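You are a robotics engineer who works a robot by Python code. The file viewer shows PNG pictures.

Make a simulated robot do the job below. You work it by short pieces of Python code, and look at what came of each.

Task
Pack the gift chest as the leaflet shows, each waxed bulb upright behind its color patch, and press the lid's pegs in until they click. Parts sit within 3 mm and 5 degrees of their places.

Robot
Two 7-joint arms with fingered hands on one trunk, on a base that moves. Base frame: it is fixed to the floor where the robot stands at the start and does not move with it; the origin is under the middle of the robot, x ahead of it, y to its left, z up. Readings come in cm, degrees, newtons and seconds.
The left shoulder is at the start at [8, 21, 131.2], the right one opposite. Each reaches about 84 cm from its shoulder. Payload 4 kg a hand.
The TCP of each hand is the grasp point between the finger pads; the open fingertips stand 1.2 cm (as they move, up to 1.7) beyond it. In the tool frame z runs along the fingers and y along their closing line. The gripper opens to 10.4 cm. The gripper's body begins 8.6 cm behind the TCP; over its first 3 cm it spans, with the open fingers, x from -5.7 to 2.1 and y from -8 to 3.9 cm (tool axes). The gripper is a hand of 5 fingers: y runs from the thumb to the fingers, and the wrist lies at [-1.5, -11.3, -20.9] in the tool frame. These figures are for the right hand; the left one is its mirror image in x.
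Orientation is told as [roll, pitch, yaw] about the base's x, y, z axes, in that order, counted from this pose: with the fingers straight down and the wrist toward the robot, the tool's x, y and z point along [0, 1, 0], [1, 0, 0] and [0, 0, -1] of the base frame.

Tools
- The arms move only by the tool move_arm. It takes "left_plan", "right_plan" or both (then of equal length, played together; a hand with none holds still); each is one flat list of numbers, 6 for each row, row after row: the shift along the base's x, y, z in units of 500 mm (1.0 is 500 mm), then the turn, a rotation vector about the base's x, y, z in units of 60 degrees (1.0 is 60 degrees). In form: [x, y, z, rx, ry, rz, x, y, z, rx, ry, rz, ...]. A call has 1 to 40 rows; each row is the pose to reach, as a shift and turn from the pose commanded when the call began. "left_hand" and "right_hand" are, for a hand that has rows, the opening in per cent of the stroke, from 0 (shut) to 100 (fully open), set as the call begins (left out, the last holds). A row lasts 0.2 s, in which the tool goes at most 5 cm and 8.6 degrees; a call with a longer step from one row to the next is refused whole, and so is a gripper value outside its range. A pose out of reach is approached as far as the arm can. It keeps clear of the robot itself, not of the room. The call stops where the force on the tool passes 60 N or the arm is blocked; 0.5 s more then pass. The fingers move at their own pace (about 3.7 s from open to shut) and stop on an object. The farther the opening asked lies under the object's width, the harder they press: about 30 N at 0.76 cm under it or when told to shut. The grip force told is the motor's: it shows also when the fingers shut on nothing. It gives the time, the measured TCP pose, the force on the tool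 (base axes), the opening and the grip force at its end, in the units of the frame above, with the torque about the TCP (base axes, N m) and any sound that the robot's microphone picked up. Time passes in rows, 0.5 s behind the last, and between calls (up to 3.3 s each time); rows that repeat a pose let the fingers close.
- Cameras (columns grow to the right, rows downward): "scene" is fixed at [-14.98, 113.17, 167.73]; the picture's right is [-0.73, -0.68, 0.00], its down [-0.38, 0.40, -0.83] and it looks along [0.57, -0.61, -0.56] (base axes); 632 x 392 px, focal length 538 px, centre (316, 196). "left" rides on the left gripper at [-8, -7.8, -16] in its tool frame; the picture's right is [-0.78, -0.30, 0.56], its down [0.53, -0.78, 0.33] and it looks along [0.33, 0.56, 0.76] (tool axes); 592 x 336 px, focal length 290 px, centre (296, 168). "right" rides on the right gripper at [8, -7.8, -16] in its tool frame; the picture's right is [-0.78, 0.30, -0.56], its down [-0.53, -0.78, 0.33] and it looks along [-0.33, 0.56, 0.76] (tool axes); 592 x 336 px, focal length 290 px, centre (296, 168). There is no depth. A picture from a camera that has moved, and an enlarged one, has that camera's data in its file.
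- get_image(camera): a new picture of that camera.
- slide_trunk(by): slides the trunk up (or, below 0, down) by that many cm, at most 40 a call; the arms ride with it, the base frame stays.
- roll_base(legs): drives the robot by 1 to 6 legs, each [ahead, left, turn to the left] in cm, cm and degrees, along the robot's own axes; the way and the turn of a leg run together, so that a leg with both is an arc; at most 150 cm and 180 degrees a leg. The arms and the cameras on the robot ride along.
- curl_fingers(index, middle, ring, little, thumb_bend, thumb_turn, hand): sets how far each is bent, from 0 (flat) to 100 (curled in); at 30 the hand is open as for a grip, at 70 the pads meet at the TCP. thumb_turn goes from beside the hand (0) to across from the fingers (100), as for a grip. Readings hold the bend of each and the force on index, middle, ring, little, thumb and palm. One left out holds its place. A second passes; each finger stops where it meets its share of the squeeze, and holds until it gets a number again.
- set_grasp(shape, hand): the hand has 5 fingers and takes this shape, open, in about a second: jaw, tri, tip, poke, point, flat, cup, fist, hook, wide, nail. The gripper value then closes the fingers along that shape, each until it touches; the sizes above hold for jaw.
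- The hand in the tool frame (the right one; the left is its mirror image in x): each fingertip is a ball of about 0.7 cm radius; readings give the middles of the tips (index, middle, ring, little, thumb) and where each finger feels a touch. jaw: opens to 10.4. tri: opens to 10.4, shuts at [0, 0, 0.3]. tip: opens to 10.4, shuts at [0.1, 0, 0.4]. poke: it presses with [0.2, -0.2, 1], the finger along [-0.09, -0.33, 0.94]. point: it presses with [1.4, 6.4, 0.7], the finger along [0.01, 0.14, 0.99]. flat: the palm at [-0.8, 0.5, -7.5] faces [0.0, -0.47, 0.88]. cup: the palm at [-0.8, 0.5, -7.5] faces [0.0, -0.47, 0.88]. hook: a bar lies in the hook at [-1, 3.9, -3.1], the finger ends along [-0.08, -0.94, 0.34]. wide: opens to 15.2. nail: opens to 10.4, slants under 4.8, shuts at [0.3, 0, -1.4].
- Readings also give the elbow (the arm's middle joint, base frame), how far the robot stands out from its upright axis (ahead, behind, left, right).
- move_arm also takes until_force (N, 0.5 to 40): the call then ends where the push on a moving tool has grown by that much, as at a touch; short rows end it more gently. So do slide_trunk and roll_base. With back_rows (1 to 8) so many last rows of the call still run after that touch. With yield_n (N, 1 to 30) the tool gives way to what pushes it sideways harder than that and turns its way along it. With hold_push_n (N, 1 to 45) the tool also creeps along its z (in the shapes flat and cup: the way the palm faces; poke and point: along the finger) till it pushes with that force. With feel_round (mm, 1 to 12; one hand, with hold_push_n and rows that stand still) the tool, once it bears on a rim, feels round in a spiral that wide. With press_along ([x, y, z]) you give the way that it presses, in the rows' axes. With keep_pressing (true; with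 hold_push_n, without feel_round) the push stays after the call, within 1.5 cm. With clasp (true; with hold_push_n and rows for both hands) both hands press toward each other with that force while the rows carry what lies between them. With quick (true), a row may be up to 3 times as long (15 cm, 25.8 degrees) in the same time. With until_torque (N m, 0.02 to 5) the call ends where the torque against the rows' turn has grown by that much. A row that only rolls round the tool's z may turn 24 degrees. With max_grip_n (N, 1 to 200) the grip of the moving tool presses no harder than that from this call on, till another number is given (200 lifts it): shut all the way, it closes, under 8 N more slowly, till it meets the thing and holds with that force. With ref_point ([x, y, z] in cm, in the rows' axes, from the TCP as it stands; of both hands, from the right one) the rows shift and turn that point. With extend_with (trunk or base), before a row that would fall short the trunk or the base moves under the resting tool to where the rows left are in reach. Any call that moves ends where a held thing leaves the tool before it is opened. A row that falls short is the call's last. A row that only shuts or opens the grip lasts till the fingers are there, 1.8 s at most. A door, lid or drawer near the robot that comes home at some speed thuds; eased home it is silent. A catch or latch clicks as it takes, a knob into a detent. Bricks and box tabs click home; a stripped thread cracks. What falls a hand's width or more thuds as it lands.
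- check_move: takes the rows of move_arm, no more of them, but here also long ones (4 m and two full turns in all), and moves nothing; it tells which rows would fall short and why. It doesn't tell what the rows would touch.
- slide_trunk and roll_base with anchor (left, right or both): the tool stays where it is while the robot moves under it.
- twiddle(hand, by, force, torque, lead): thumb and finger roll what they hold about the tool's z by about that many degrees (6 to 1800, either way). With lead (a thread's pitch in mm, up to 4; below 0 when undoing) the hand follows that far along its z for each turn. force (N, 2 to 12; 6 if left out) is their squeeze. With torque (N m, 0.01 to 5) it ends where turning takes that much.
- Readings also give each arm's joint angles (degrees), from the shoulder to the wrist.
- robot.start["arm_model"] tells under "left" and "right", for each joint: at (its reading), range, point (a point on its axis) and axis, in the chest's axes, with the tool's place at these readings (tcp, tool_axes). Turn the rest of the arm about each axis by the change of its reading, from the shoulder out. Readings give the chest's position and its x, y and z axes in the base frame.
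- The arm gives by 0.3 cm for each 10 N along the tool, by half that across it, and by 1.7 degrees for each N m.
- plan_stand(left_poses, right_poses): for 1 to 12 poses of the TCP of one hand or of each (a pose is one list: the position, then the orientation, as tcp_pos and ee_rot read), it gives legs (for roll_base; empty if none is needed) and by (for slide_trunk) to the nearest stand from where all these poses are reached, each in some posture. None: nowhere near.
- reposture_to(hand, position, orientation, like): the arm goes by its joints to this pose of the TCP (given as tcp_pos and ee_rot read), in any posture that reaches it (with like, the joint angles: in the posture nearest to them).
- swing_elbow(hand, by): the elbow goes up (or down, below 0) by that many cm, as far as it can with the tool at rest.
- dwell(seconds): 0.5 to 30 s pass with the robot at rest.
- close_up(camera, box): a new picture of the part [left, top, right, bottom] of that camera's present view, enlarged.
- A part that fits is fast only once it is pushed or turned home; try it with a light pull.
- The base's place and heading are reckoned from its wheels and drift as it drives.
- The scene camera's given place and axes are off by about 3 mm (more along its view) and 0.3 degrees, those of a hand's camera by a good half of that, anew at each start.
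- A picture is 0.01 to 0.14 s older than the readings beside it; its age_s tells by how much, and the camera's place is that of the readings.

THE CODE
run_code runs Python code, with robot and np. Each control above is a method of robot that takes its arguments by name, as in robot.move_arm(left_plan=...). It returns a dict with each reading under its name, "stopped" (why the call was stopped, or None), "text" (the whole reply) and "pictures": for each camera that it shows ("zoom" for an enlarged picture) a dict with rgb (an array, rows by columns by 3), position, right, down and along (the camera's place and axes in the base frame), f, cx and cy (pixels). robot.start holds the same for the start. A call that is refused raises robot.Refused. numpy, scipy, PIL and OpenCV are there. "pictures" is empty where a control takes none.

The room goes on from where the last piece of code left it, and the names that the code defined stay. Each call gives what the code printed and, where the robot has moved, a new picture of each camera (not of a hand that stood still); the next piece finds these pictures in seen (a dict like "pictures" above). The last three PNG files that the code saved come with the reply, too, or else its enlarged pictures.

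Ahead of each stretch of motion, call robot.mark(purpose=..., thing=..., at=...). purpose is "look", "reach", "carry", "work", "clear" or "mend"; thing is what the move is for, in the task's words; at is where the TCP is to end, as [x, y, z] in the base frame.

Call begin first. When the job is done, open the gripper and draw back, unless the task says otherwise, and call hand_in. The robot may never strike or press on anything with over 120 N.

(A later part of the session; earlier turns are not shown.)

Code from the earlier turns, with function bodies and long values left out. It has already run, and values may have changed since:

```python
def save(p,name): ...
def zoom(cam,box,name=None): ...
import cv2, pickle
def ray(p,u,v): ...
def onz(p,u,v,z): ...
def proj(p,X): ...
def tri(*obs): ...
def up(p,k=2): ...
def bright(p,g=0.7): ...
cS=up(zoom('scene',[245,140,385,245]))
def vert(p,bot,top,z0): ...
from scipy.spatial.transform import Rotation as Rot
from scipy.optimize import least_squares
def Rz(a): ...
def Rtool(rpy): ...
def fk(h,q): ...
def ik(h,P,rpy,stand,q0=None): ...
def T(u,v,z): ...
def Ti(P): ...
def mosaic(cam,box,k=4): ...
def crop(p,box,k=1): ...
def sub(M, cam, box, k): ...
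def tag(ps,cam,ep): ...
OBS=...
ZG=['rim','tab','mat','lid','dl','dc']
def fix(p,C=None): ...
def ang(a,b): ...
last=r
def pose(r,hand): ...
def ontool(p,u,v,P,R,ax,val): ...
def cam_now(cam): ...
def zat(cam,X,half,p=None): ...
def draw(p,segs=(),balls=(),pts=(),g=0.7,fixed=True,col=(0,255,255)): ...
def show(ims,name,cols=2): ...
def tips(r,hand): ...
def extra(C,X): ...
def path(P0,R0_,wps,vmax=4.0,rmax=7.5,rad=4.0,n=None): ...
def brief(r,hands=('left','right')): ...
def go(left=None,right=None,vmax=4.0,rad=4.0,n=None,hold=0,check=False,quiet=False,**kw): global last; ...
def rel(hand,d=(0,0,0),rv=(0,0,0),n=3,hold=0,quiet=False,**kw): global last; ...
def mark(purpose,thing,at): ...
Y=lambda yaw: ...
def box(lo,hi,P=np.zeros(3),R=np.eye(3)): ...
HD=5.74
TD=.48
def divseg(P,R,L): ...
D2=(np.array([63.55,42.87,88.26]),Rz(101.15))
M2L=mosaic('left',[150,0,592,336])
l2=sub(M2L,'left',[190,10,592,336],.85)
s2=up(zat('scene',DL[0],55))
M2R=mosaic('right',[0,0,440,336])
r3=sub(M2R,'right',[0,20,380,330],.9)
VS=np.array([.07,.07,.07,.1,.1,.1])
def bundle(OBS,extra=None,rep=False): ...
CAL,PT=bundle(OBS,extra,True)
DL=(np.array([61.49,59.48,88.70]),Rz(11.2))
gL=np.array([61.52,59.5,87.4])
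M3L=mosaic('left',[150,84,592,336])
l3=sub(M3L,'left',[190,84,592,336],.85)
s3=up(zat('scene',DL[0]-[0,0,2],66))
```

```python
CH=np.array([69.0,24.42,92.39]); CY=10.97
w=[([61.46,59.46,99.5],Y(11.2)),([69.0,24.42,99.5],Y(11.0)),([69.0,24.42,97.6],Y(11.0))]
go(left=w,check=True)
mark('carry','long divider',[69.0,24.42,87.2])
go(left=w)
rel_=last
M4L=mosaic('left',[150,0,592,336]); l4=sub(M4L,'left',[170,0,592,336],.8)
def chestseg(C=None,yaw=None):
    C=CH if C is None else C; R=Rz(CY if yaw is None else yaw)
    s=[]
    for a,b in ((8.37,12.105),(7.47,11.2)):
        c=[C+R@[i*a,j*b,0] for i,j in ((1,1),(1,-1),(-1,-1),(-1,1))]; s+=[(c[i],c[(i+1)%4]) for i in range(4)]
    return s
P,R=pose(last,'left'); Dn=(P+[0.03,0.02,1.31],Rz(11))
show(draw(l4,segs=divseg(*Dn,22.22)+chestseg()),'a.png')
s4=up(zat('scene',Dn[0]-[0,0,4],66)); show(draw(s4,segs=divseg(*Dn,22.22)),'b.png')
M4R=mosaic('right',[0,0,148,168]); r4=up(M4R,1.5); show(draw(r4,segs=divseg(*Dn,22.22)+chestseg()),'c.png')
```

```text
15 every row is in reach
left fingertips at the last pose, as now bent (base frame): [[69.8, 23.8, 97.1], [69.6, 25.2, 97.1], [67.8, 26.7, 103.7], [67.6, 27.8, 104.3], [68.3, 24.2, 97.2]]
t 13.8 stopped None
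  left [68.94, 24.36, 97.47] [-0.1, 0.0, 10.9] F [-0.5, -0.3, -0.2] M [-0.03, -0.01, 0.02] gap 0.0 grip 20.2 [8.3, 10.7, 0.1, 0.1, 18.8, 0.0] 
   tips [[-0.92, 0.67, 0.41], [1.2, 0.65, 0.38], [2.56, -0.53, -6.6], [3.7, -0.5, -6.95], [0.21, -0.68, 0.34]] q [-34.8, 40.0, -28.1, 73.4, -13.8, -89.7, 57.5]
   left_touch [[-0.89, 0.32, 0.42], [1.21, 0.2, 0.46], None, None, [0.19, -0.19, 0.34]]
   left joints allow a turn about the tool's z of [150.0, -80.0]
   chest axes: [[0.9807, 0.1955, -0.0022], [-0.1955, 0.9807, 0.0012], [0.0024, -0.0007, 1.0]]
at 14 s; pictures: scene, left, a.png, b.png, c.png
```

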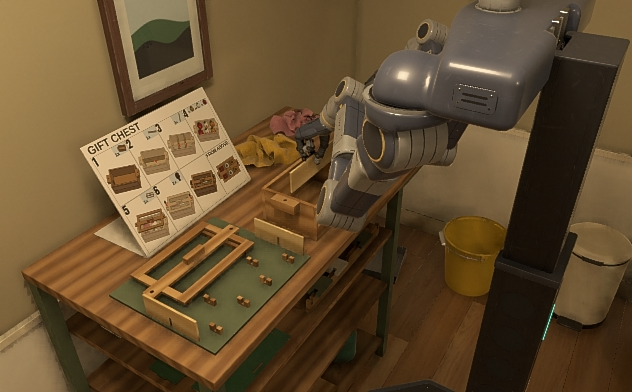

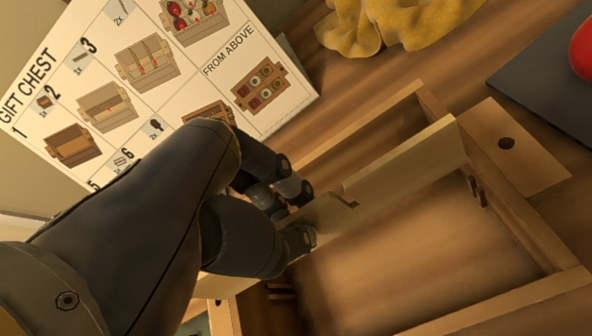

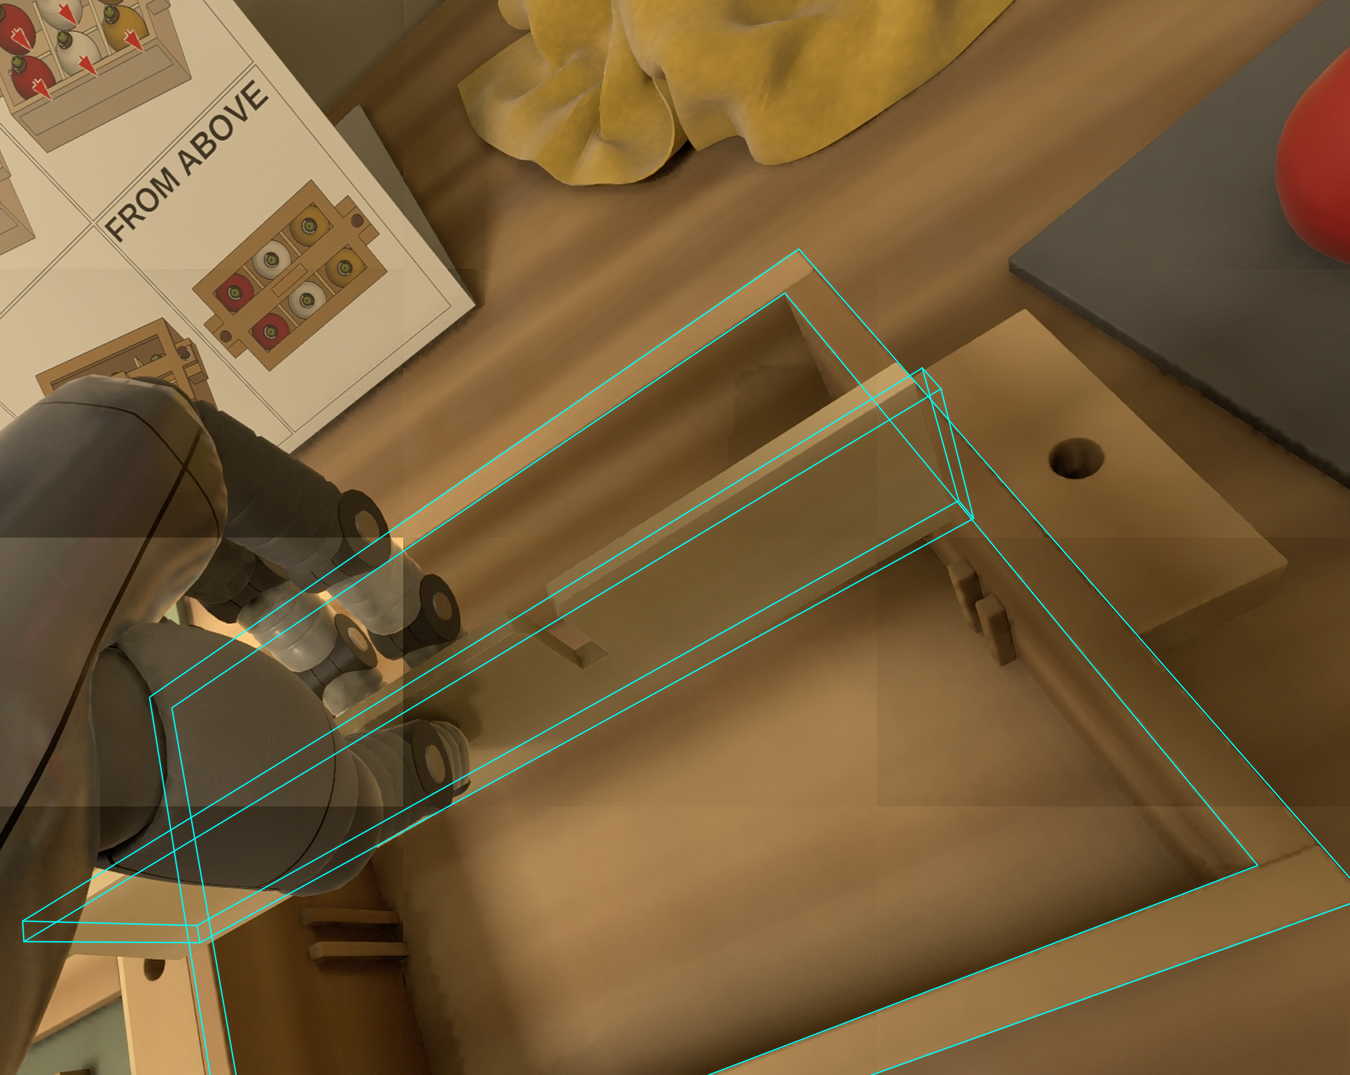

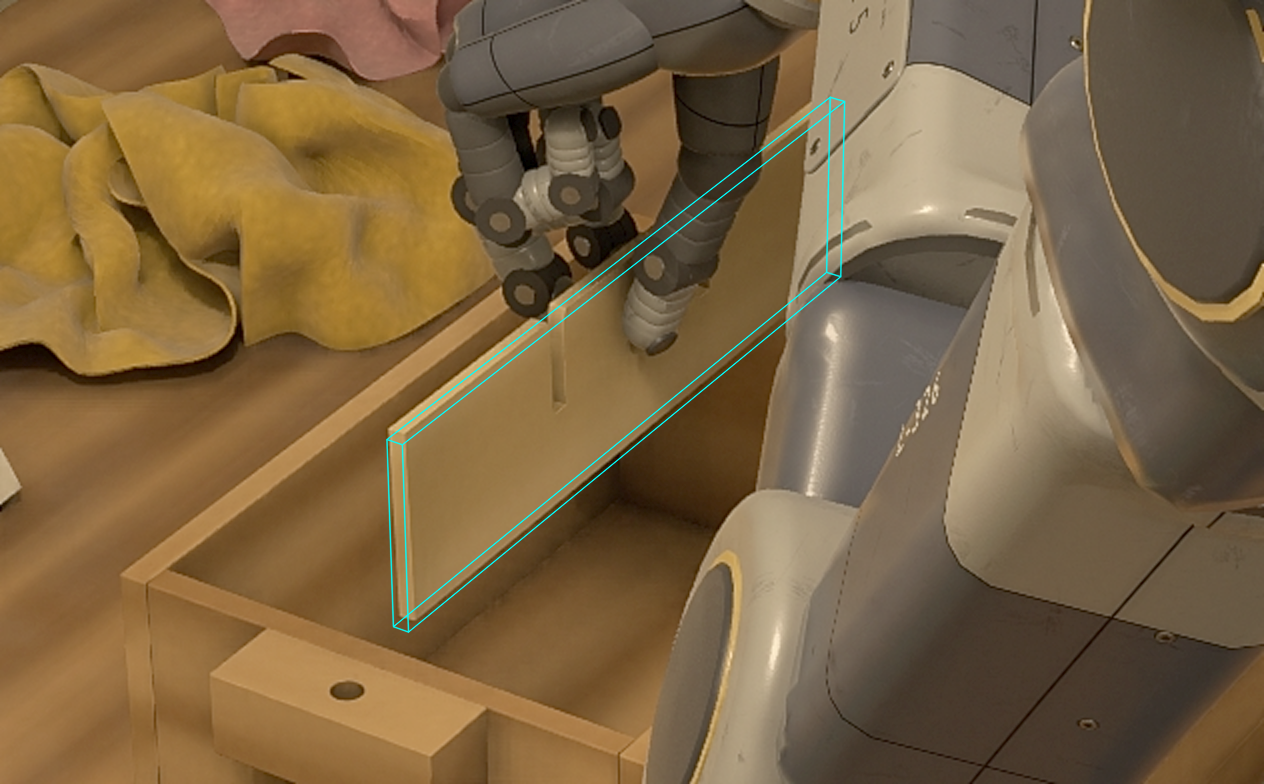

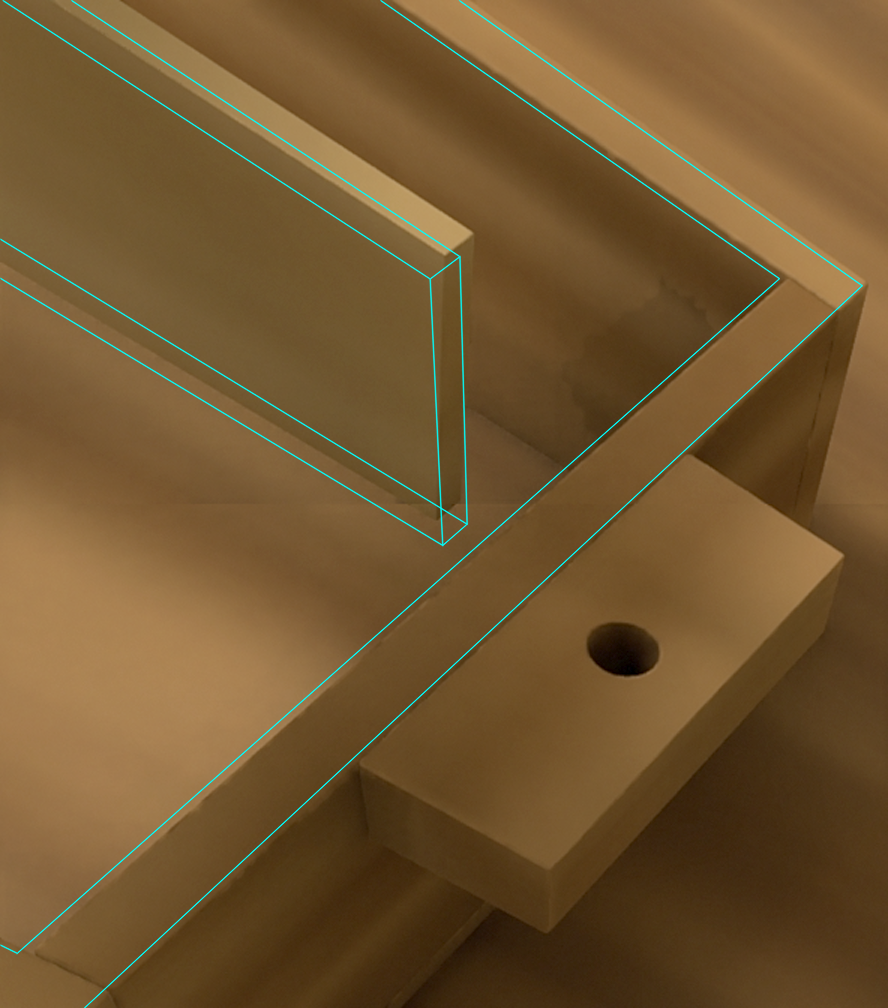

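```python
def enh(p,lo=0.5,hi=99.5):
    q=dict(p); a=p['rgb'].astype(float); l=np.percentile(a,lo,axis=(0,1)); h_=np.percentile(a,hi,axis=(0,1)); q['rgb']=(np.clip((a-l)/(h_-l),0,1)**.8*255).astype(np.uint8); return q
def CP(a,b,z=0): return CH+Rz(CY)@np.array([a,b,z])
for k in ('holeL','holeR','topFL','topFR','topBL','topBR','inBL','inFL','earLF','earLB','floorBR'): print(k,Rz(-CY)@(PT[k]-CH))
for n,p,u,v in [('earRB',r4,845,556),('earRF',r4,549,870),('earRB',l4,1026,309),('earRF',l4,1288,561),('inBR',r4,788,277),('inFR',l4,1257,865),('inFR',r4,35,953),('holeR',r4,623,649),('holeR',l4,1076,458)]: print(n,Rz(-CY)@(onz(fix(p),u+.5,v+.5,CH[2])-CH))
a1=zat('left',Dn[0]+Dn[1]@[0,-11,-3],62); a2=zat('left',Dn[0]+Dn[1]@[0,11,-7],62); a3=zat('scene',Dn[0]+Dn[1]@[0,11,-3],27); a4=zat('right',Dn[0]+Dn[1]@[0,-11,-3],62)
show([enh(a)['rgb'] for a in (a1,a2,a3,a4)],'a.png')
```

```text
holeL [ 0.01 13.45  0.  ]
holeR [  0.02 -13.45   0.01]
topFL [-8.38 12.12  0.  ]
topFR [ -8.39 -12.09   0.  ]
topBL [ 8.35 12.11 -0.  ]
topBR [  8.33 -12.12  -0.  ]
inBL [ 7.43 11.22 -0.  ]
inFL [-7.43 11.24  0.  ]
earLF [-3.5 14.7  0. ]
earLB [ 3.48 14.71  0.01]
floorBR [  7.53 -11.36  -9.68]
earRB [  3.59 -14.77   0.  ]
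earRF [ -3.38 -14.76   0.  ]
earRB [  3.48 -14.68   0.  ]
earRF [ -3.45 -14.68   0.  ]
inBR [  7.6  -11.27   0.  ]
inFR [ -7.47 -11.2    0.  ]
inFR [ -7.38 -11.33   0.  ]
holeR [  0.12 -13.46   0.  ]
holeR [  0.03 -13.39   0.  ]
at 14 s; pictures: a.png
```

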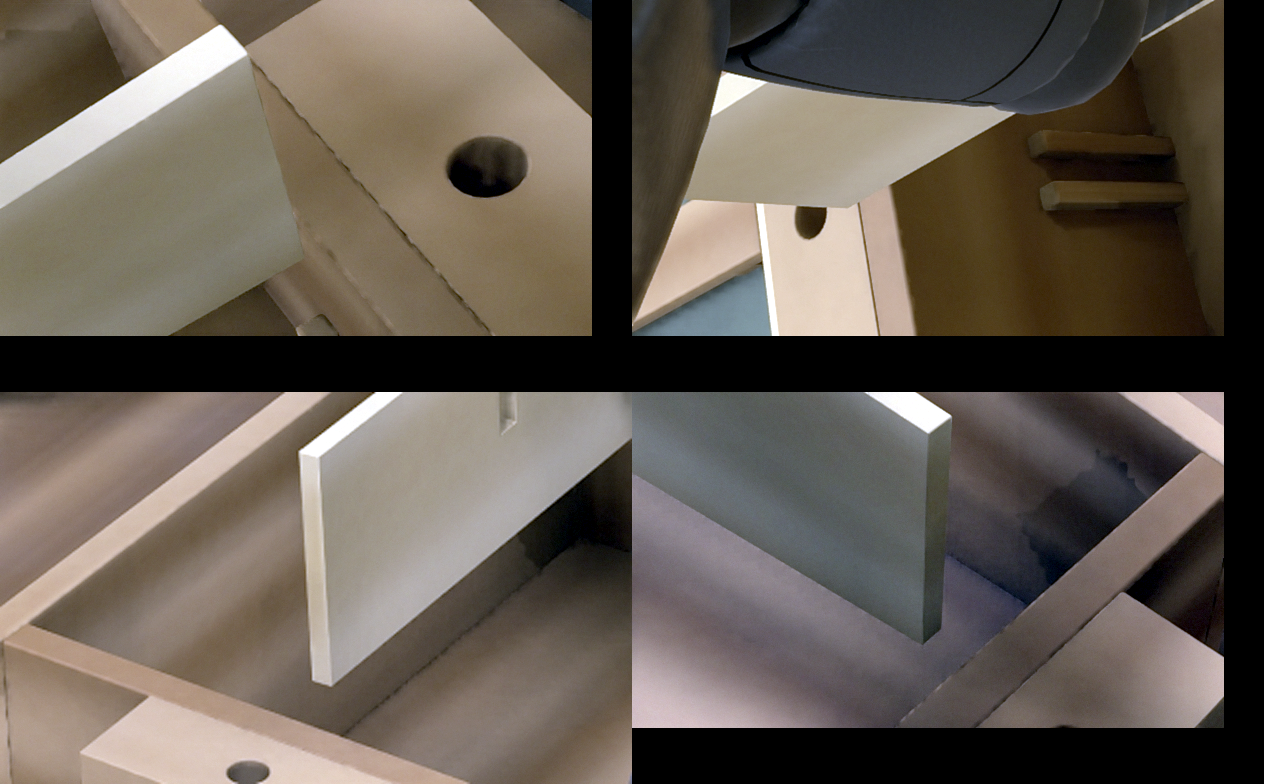

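```python
CM={'holeL':(0,13.45,0),'holeR':(0,-13.45,0),'topFL':(-8.37,12.11,0),'topFR':(-8.37,-12.11,0),'topBL':(8.37,12.11,0),'topBR':(8.37,-12.11,0),
'inFL':(-7.47,11.22,0),'inFR':(-7.47,-11.22,0),'inBL':(7.47,11.22,0),'inBR':(7.47,-11.22,0),'earLF':(-3.49,14.71,0),'earLB':(3.49,14.71,0),'earRF':(-3.49,-14.71,0),'earRB':(3.49,-14.71,0)}
def fitrel(chest_obs,obj_obs,P0,R0_,prior=(1,1,1,5,5,5)):
    cams=['scene','left','right']; sg={'scene':np.array([.05,.05,.05,.02,.02,.02]),'left':VS,'right':VS}
    def un(x):
        C=dict(CAL)
        for i,c in enumerate(cams): C[c]=CAL[c]+x[6*i:6*i+6]
        return C,P0+x[18:21],Rot.from_rotvec(np.radians(x[21:24])).as_matrix()@R0_
    def f(x):
        C,P,R=un(x); res=[x[6*i:6*i+6]/sg[c] for i,c in enumerate(cams)]+[x[18:24]/np.array(prior)]
        for p,n,u,v in chest_obs: res.append((proj(fix(p,C),CP(*(CM[n] if isinstance(n,str) else n)))-[u+.5,v+.5])/1.2)
        for p,m,u,v in obj_obs:
            q=fix(p,C)
            if len(m)==2:
                a,b=proj(q,P+R@np.array(m[0])),proj(q,P+R@np.array(m[1])); t=(b-a)/np.linalg.norm(b-a); e=np.array([u+.5,v+.5])-a; res.append([(e[0]*t[1]-e[1]*t[0])/1.2,0])
            else: res.append((proj(q,P+R@np.array(m))-[u+.5,v+.5])/1.2)
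        return np.concatenate(res)
    s=least_squares(f,np.zeros(24),loss='soft_l1',f_scale=2); C,P,R=un(s.x)
    print('res',np.round(np.linalg.norm(s.fun[24:].reshape(-1,2),axis=1)*1.2,1)); cov=np.linalg.inv(s.jac.T@s.jac)
    print('in chest frame',Rz(-CY)@(P-CH),'rpy',Rot.from_matrix(Rz(-CY)@R).as_euler('xyz',degrees=True),'sd',np.sqrt(np.diag(cov))[18:],'cam',s.x[:18])
    return C,P,R
t_,L_=.24,11.11
co=[(l4,'topBR',799,250),(l4,'holeR',1076,458),(l4,'inFR',1257,865),(l4,'earRB',1026,309),(l4,'earRF',1288,561),(a2,'holeL',178,218),(s4,'holeL',347,691),(s4,'topBL',121,576),(s4,'earLB',209,676),(s4,'earLF',432,756),(r4,'holeR',623,649),(r4,'topBR',868,284),(r4,'earRB',845,556),(r4,'earRF',549,870),(r4,'inFR',35,953)]
oo=[(a1,(t_,-L_,0),222,24),(a1,(-t_,-L_,0),247,53),(a1,(-t_,-L_+.05,-HD),303,258),(a2,(-t_,L_-.05,-HD),851-632,207),(a2,((-t_,L_,0),(-t_,L_,-4)),690-632,201),
(a3,(t_,L_,0),298,452-392),(a3,(-t_,L_,0),318,458-392),(a3,(-t_,L_-.05,-HD),331,687-392),(a3,(t_,L_-.05,-HD),312,680-392),
(a4,(t_,-L_,0),951-632,415-392),(a4,(-t_,-L_,0),929-632,434-392),(a4,(-t_,-L_+.05,-HD),923-632,645-392),(a4,(t_,-L_+.05,-HD),941-632,629-392)]
C4,Pd,Rd=fitrel(co,oo,*Dn)
for n,p,u,v in [('RB top',l4,962,568),('RF top',l4,989,604),('LB',a2,1037-632,145),('LF',a2,1048-632,196)]: print(n,[Rz(-CY)@(onz(fix(p,C4),u,v,z)-CH) for z in (87.8,88.1)])
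print(Rz(-CY)@(tri((fix(cS),771,238),(fix(l4,C4),962,568))[0]-CH),Rz(-CY)@(tri((fix(cS),795,246),(fix(l4,C4),989,604))[0]-CH))
```

```text
res [3.4 0.9 1.5 2.  2.  2.  1.  1.7 2.1 0.6 3.5 0.2 0.7 1.4 2.8 1.1 2.6 1.9
 0.6 1.3 1.4 1.5 3.3 4.2 0.4 1.4 1.  0.1]
in chest frame [0.02 0.11 6.64] rpy [1.06 1.41 1.25] sd [0.02 0.01 0.02 0.09 0.15 0.07] cam [-0.    0.   -0.   -0.   -0.    0.    0.07  0.    0.02  0.09  0.01  0.03
 -0.02  0.01 -0.11 -0.13 -0.07  0.04]
RB top [array([  0.63, -11.02,  -4.59]), array([  0.54, -10.99,  -4.29])]
RF top [array([ -0.46, -11.  ,  -4.59]), array([ -0.54, -10.97,  -4.29])]
LB [array([ 0.63, 11.08, -4.59]), array([ 0.53, 10.85, -4.29])]
LF [array([-0.47, 11.1 , -4.59]), array([-0.56, 10.88, -4.29])]
[  0.58 -11.    -4.42] [ -0.5  -10.97  -4.41]
at 14 s; pictures: none, as the robot has not moved
```

```python
def inhand(hand,Po,Ro):
    P,R=pose(last,hand); return R.T@(Po-P),R.T@Ro
def tcp_for(G,Po,Ro):
    R=Ro@G[1].T; return Po-R@G[0],R
def objnow(hand,G):
    P,R=pose(last,hand); return P+R@G[0],R@G[1]
def rep(P,R,base=0): print('obj in chest',Rz(-CY)@(P-CH),Rot.from_matrix(Rz(-CY)@R@Rz(-base)).as_euler('xyz',degrees=True))
G=inhand('left',Pd,Rd)
go(left=[tcp_for(G,CP(0.02,0,HD+0.3),Rz(CY))],n=3)
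Dn=objnow('left',G); rep(*Dn)
def look4(Dn):
    a1=zat('left',Dn[0]+Dn[1]@[0,-11,-3],62); a2=zat('left',Dn[0]+Dn[1]@[0,11,-7],62); a3=zat('scene',Dn[0]+Dn[1]@[0,11,-3.5],27); a4=zat('right',Dn[0]+Dn[1]@[0,-11.8,-3.5],74)
    cs=[Dn[0]+Dn[1]@[i*t_,j*L_,k] for i in (1,-1) for j in (1,-1) for k in (0,-HD)]
    show([draw(fix(enh(a),C4),pts=cs+[CP(*CM[k]) for k in CM],g=1,fixed=False) for a in (a1,a2,a3,a4)],'a.png'); return a1,a2,a3,a4
a1,a2,a3,a4=look4(Dn)
```

```text
t 15.0 stopped None
  left [69.07, 24.28, 96.94] [-1.3, -1.3, 9.9] F [1.1, 0.5, -0.1] M [0.01, 0.0, -0.03] gap 0.0 grip 20.3 [9.2, 11.0, 0.1, 0.0, 20.2, 0.0] 
   tips [[-0.95, 0.73, 0.35], [0.91, 0.65, 0.36], [2.56, -0.53, -6.6], [3.7, -0.5, -6.95], [0.13, -0.75, 0.25]] q [-34.1, 38.1, -28.6, 74.5, -14.5, -87.0, 57.6]
   left_touch [[-0.96, 0.27, 0.27], [0.89, 0.38, 0.34], None, None, [0.18, -0.22, 0.25]]
   left joints allow a turn about the tool's z of [150.0, -80.0]
   chest axes: [[0.9807, 0.1955, -0.0022], [-0.1955, 0.9807, 0.0014], [0.0025, -0.0009, 1.0]]
obj in chest [0.1  0.04 6.11] [-0.17  0.14  0.22]
at 15 s; pictures: scene, left, a.png
```

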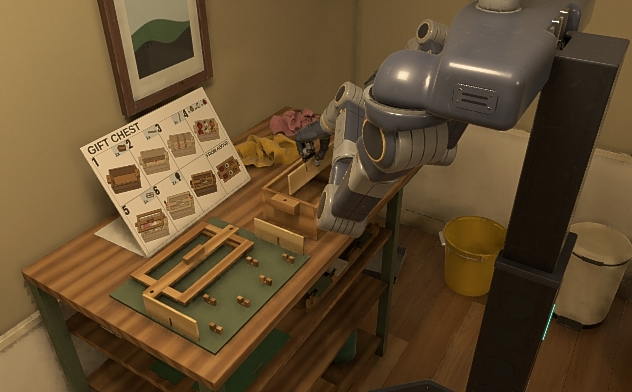

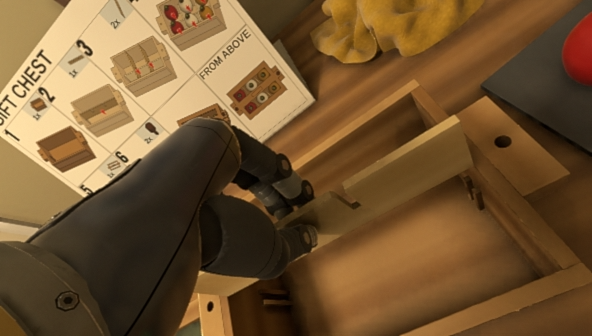

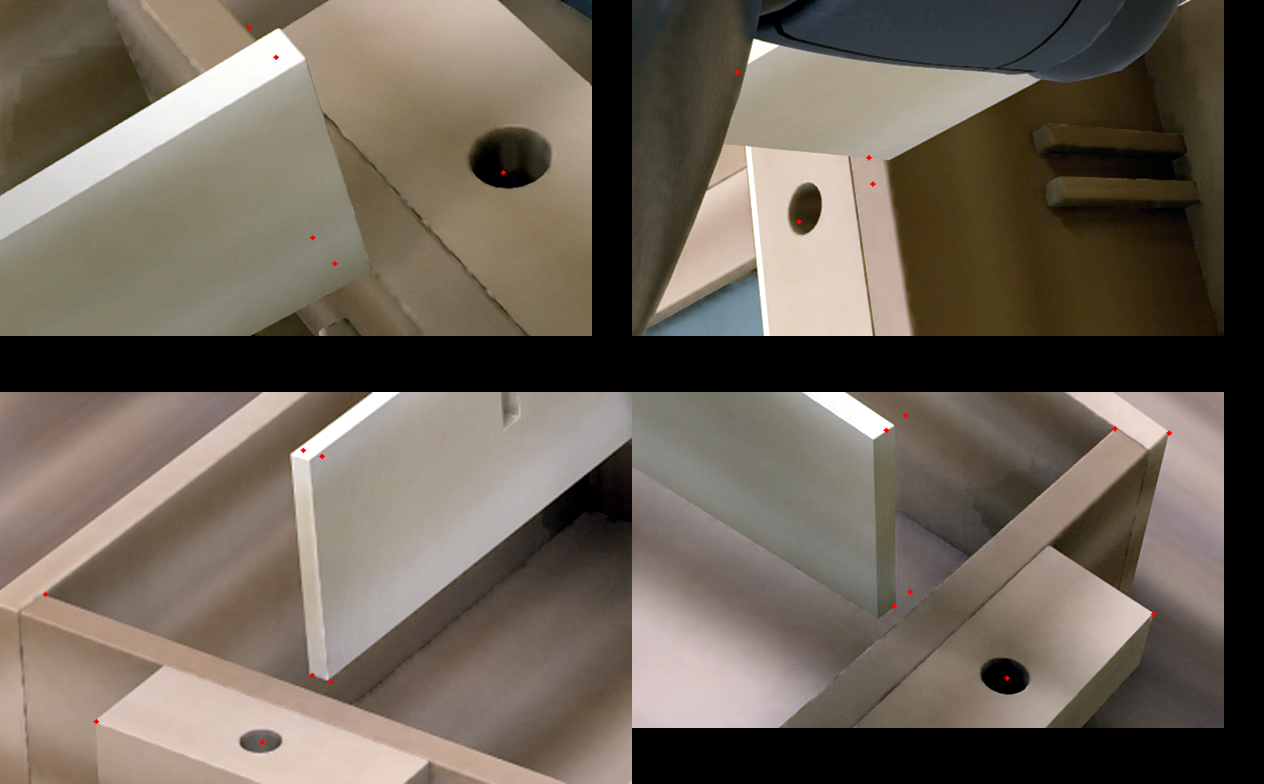

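```python
for i in range(3):
    last=robot.dwell(seconds=0.5); print(last['t'],last['left_tcp_pos'],last['left_ee_rot'],[last['left_fingertips'][j] for j in (0,1,4)],last['left_finger forces'],last['left_bend'])
Dn=objnow('left',G); a1,a2,a3,a4=look4(Dn); print([a['age_s'] for a in (a1,a2,a3,a4)])
```

```text
15.5 [69.06, 24.27, 96.93] [-1.3, -1.3, 9.9] [[-0.95, 0.73, 0.35], [0.91, 0.65, 0.36], [0.13, -0.75, 0.25]] [8.6, 11.4, 0.1, 0.0, 19.8, 0.1] [70.0, 70.0, 100.0, 100.0, 70.0, 100.0]
16.0 [69.06, 24.26, 96.94] [-1.3, -1.3, 9.9] [[-0.95, 0.73, 0.35], [0.91, 0.65, 0.36], [0.13, -0.75, 0.25]] [8.6, 11.2, 0.1, 0.0, 19.8, 0.0] [70.0, 70.0, 100.0, 100.0, 70.0, 100.0]
16.5 [69.06, 24.27, 96.94] [-1.3, -1.3, 9.9] [[-0.98, 0.68, 0.26], [1.02, 0.72, 0.37], [0.13, -0.75, 0.25]] [8.3, 10.4, 0.0, 0.1, 18.7, 0.0] [69.0, 70.0, 100.0, 100.0, 70.0, 100.0]
[0.02, 0.02, 0.038, 0.033]
at 17 s; pictures: scene, a.png
```

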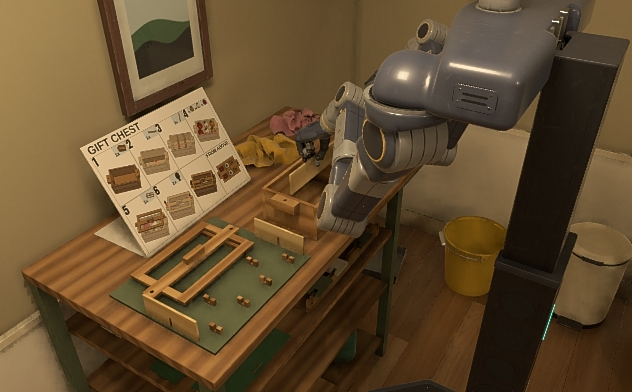

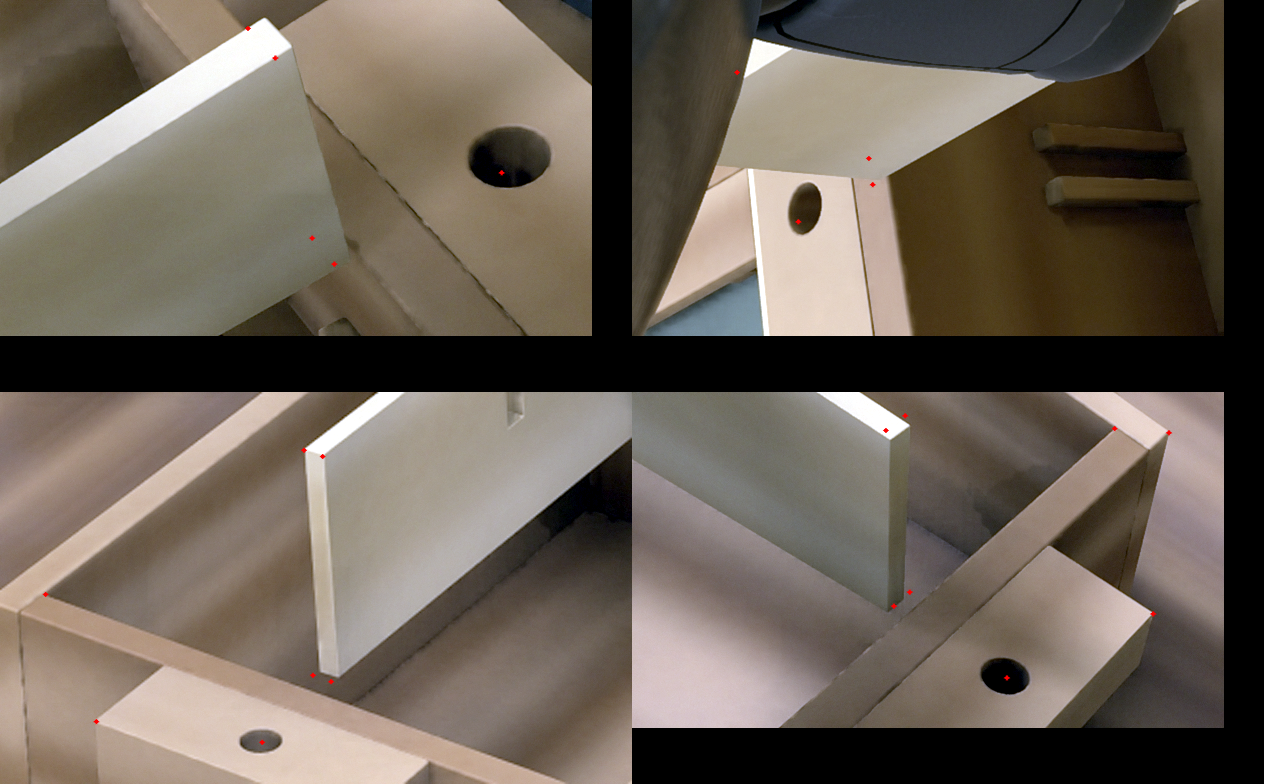

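```python
def grad(p):
    g=cv2.GaussianBlur(np.log(p['rgb'].astype(np.float32)+8),(0,0),1.2)
    return np.concatenate([cv2.Sobel(g,cv2.CV_32F,1,0)[...,:2],cv2.Sobel(g,cv2.CV_32F,0,1)[...,:2]],2)
def track(p0,uv,p1,w=22,s=70,guess=None):
    k=p1['f']/p0['f']
    if abs(k-1)>.005: p0=up(p0,k); uv=np.array(uv)*k
    u,v=int(round(uv[0])),int(round(uv[1])); pad=w+s+2
    A=np.pad(grad(p0),((pad,pad),(pad,pad),(0,0))); B=np.pad(grad(p1),((pad,pad),(pad,pad),(0,0)))
    gu,gv=(u-p0['cx']+p1['cx'],v-p0['cy']+p1['cy']) if guess is None else guess; gu,gv=int(gu),int(gv)
    t=A[v+pad-w:v+pad+w+1,u+pad-w:u+pad+w+1]; b=B[gv+pad-w-s:gv+pad+w+s+1,gu+pad-w-s:gu+pad+w+s+1]
    m=cv2.matchTemplate(np.ascontiguousarray(b),np.ascontiguousarray(t),cv2.TM_CCORR_NORMED); j,i=np.unravel_index(np.argmax(m),m.shape)
    return gu-s+i+uv[0]-u,gv-s+j+uv[1]-v,float(m.max())
ref=(a1,a2,a3,a4)
for i in range(4):
    last=robot.dwell(seconds=0.5); b=look4(Dn)
    print(last['t'],track(ref[2],(325,63),b[2]),track(ref[2],(338,286),b[2]),track(ref[3],(259,48),b[3]),track(ref[3],(256,219),b[3]),last['left_finger forces'],last['left_finger_force'])
```

```text
17.1 (np.int64(325), np.int64(63), 0.997573733329773) (np.int64(338), np.int64(286), 0.9954536557197571) (np.int64(259), np.int64(48), 0.9892973303794861) (np.int64(256), np.int64(219), 0.9757538437843323) [8.2, 10.4, 0.0, 0.1, 18.8, 0.0] 19.9
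17.6 (np.int64(325), np.int64(63), 0.9971157312393188) (np.int64(338), np.int64(286), 0.9954447746276855) (np.int64(259), np.int64(48), 0.9855640530586243) (np.int64(256), np.int64(219), 0.9741851091384888) [8.3, 10.3, 0.0, 0.0, 18.8, 0.0] 19.5
18.1 (np.int64(325), np.int64(63), 0.9965550303459167) (np.int64(338), np.int64(286), 0.9951959848403931) (np.int64(259), np.int64(48), 0.9842653870582581) (np.int64(256), np.int64(219), 0.9750850200653076) [8.3, 10.3, 0.0, 0.0, 18.7, 0.1] 19.6
18.6 (np.int64(324), np.int64(63), 0.9948492646217346) (np.int64(337), np.int64(286), 0.9822863936424255) (np.int64(258), np.int64(49), 0.9812267422676086) (np.int64(256), np.int64(220), 0.92790287733078) [9.0, 10.2, 0.0, 0.1, 19.1, 0.0] 19.8
at 19 s; pictures: scene, a.png
```

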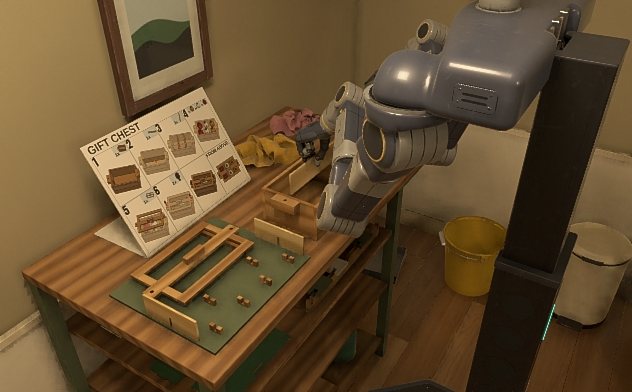

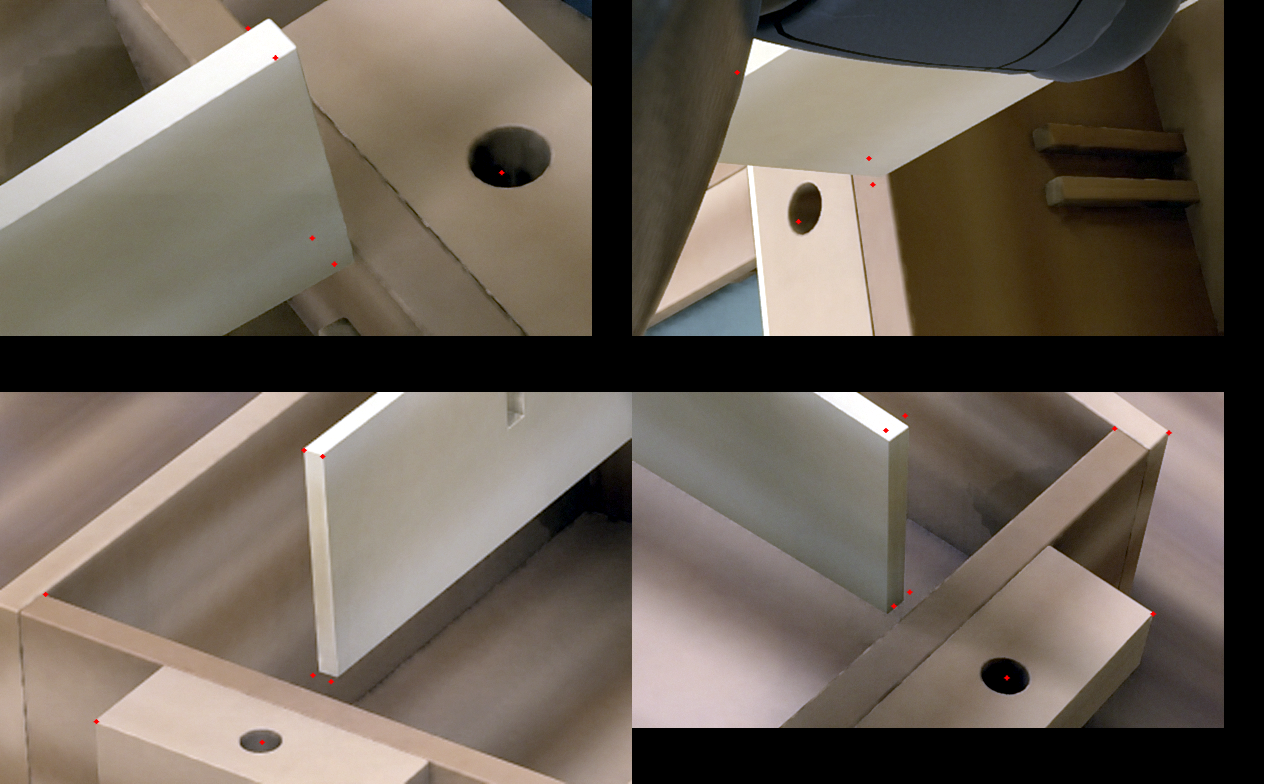

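```python
a1,a2,a3,a4=b
co=[(a1,'holeR',510,156),(a2,'holeL',804-632,208),(a3,'holeL',261,741-392),(a3,'earLB',95,722-392),(a3,'inBL',44,595-392),(a4,'holeR',1005-632,676-392),(a4,'earRB',1153-632,614-392),(a4,'topBR',1169-632,433-392)]+[c for c in co if c[0] is s4 or c[0] is r4]
oo=[(a1,(t_,-L_,0),270,18),(a1,(-t_,-L_,0),296,48),(a1,(-t_,-L_+.05,-HD),353,260),(a2,(-t_,L_-.05,-HD),887-632,175),
(a3,(t_,L_,0),304,450-392),(a3,(-t_,L_,0),324,456-392),(a3,(-t_,L_-.05,-HD),338,678-392),(a3,(t_,L_-.05,-HD),319,672-392),
(a4,(t_,-L_,0),908-632,427-392),(a4,(-t_,-L_,0),889-632,441-392),(a4,(-t_,-L_+.05,-HD),888-632,613-392),(a4,(t_,-L_+.05,-HD),903-632,599-392)]
C4,Pd,Rd=fitrel(co,oo,*Dn)
```

```text
res [1.6 1.8 0.9 0.8 1.1 1.8 0.7 0.8 0.7 1.5 1.7 1.2 3.2 0.3 0.9 1.  3.5 0.7
 2.3 2.6 1.1 1.6 0.8 3.4 3.  1.2 1.  1.2 1.8]
in chest frame [ 0.05 -0.05  6.02] rpy [0.12 1.14 0.05] sd [0.02 0.01 0.02 0.09 0.17 0.07] cam [ 0.01  0.01 -0.   -0.    0.    0.01  0.01  0.1   0.01 -0.16 -0.1   0.1
 -0.03  0.01 -0.13 -0.12 -0.03  0.  ]
at 19 s; pictures: none, as the robot has not moved
```

```python
RC=Rz(CY)
G=inhand('left',Pd,Rd)
rel('left',RC@[0,0.04,-4.15],RC@[0,-1.0,0],n=8,until_force=3)
Dn=objnow('left',G); rep(*Dn); a1,a2,a3,a4=look4(Dn)
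```

```text
t 20.6 stopped None
  left [69.03, 24.32, 92.84] [-0.9, -2.2, 9.9] F [-0.8, 0.7, 0.3] M [0.02, 0.04, 0.01] gap 0.0 grip 20.1 [9.3, 12.2, 0.1, 0.0, 20.8, 0.0] 
   tips [[-0.81, 0.75, 0.38], [0.58, 0.58, 0.34], [2.56, -0.53, -6.6], [3.7, -0.5, -6.95], [-0.02, -0.72, 0.28]] q [-34.2, 34.9, -29.5, 70.5, -17.0, -80.8, 60.8]
   left_touch [[-0.74, 0.26, 0.3], [0.49, 0.18, 0.41], None, None, [-0.03, -0.29, 0.27]]
   left joints allow a turn about the tool's z of [140.0, -70.0]
   chest axes: [[0.9807, 0.1955, -0.0022], [-0.1955, 0.9807, 0.0014], [0.0024, -0.0009, 1.0]]
obj in chest [ 0.01 -0.01  1.92] [0.5  0.24 0.07]
at 21 s; pictures: scene, left, a.png
```

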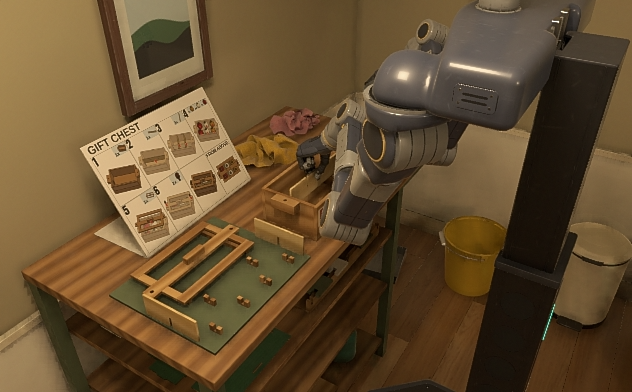

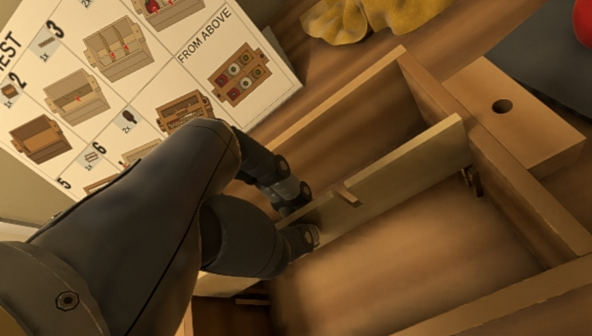

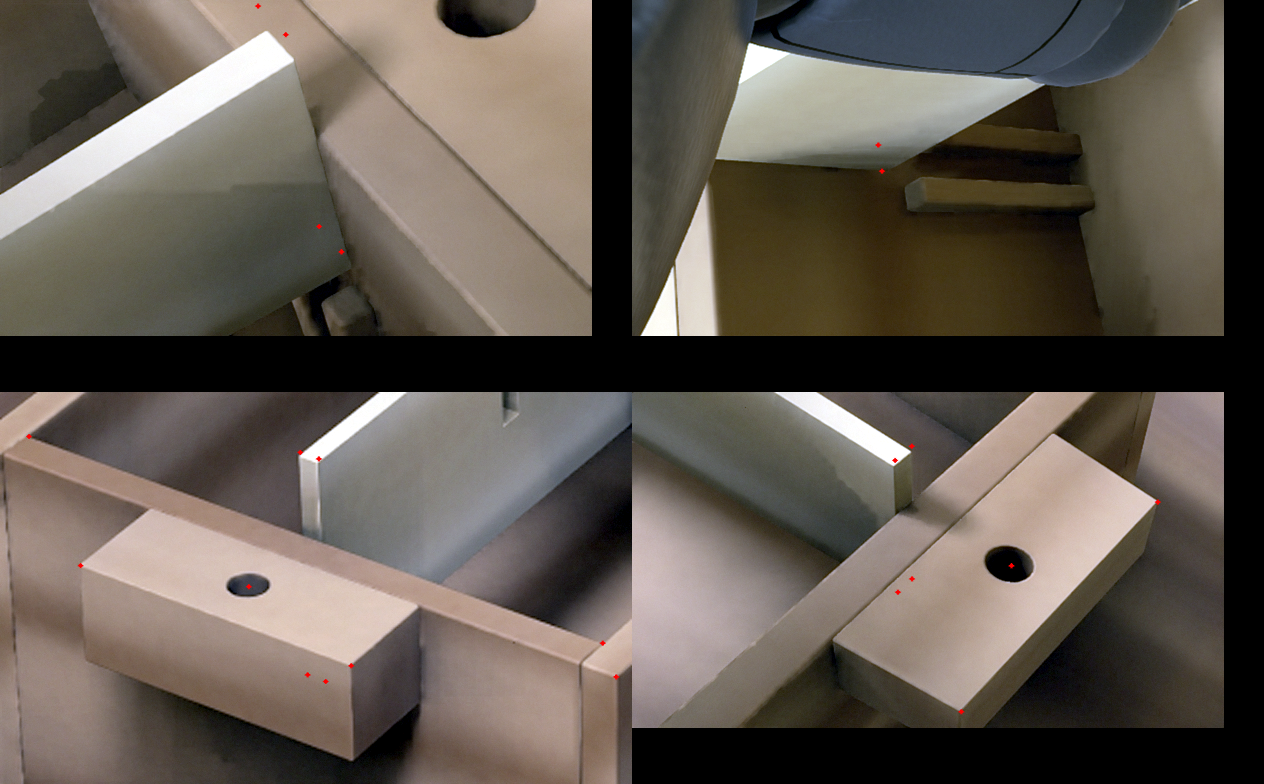

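```python
b1=up(zat('left',CP(0,-11.1,-4.4),37),1); b2=up(zat('left',CP(0,11.1,-4.4),37),1); b3=zat('left',CP(3,-13,0),99)
show([enh(b1)['rgb'],enh(b2)['rgb'],enh(b3)['rgb']],'a.png')
co=[(a3,'holeL',248,585-392),(a3,'earLB',81,565-392),(a3,'earLF',351,666-392),(a4,'holeR',1009.5-632,564-392),(a4,'earRB',1158-632,502-392),(a4,'earRF',961-632,711-392)]
oo=[(a1,(t_,-L_,0),266,31),(a1,(-t_,-L_,0),293,60),(a1,(-t_,-L_+.05,-HD),349,268),(a2,(-t_,L_-.05,-HD),892-632,169),
(a3,(t_,L_,0),299,456-392),(a3,(-t_,L_,0),319,462-392),(a4,(t_,-L_,0),913-632,452-392),(a4,(-t_,-L_,0),895-632,466-392)]
C4,Pd,Rd=fitrel(co,oo,*Dn)
```

```text
res [1.2 0.5 1.  1.7 0.8 0.7 1.1 0.8 1.6 0.4 0.8 1.1 0.7 0.2]
in chest frame [-0.03 -0.18  1.88] rpy [-0.56 -0.49 -0.83] sd [0.02 0.03 0.04 0.21 0.3  0.14] cam [ 0.    0.01  0.   -0.    0.   -0.    0.11 -0.13 -0.04  0.04  0.03 -0.01
 -0.05  0.04 -0.04 -0.02 -0.06 -0.03]
at 21 s; pictures: a.png
```

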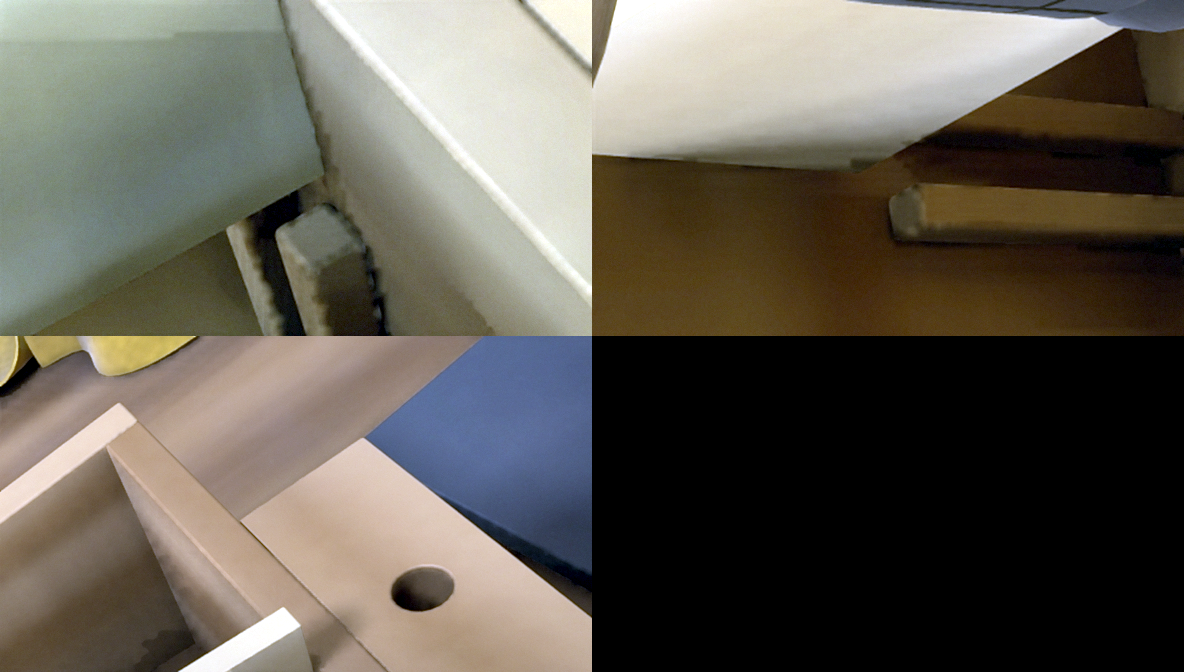

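```python
def rows(hand,lst,quiet=False,**kw):
    global last
    last=robot.move_arm(**{hand+'_plan':[float(x) for d,rv in lst for x in np.r_[np.array(d)/50,np.array(rv)/60]]},**kw)
    if not quiet: brief(last,[hand])
    return last
G=inhand('left',Pd,Rd)
rows('left',[(RC@[0.02,0.08,-z],[0,0,0.6]) for z in (0.1,.3,.55,.8,1.1,1.5,2,2.5,3,3.5,4,4.5,5,5.35,5.6,5.8,5.95,6.1)],until_force=4)
Dn=objnow('left',G); rep(*Dn)
b1=zat('left',CP(0,-11.1,-6),62); b2=zat('left',CP(0,11.1,-6),62); b3=zat('scene',CP(0,4,-3),53); b4=zat('right',CP(0,-8,-4),74)
show([enh(a)['rgb'] for a in (b1,b2,b3,b4)],'a.png')
```

```text
t 22.3 stopped stopped in row 6 (left hand): the force on the tool changed by as much as was asked; the commanded pose now lies on the row's line, as far along as the tool got
  left [69.15, 24.37, 92.08] [-1.3, -2.3, 10.4] F [-0.7, -0.4, -0.1] M [0.01, -0.01, -0.03] gap 0.0 grip 20.2 [9.9, 10.2, 0.1, 0.0, 20.2, 0.1] 
   tips [[-0.81, 0.75, 0.38], [0.86, 0.57, 0.45], [2.56, -0.53, -6.6], [3.7, -0.5, -6.95], [-0.02, -0.72, 0.28]] q [-34.3, 34.4, -29.5, 69.8, -17.6, -79.7, 61.9]
   left_touch [[-0.75, 0.37, 0.4], [0.87, 0.18, 0.38], None, None, [0.03, -0.33, 0.33]]
   left joints allow a turn about the tool's z of [140.0, -70.0]
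   stopped in row 6 (left hand) the force on the tool changed by as much as was asked; the commanded pose now lies on the row's line, as far along as the tool got
   stopped in row 6 (left hand): the force on the tool changed by as much as was asked; the commanded pose now lies on the row's line, as far along as the tool got
obj in chest [ 0.1  -0.14  1.12] [-0.96 -0.59 -0.34]
at 22 s; pictures: scene, left, a.png
```

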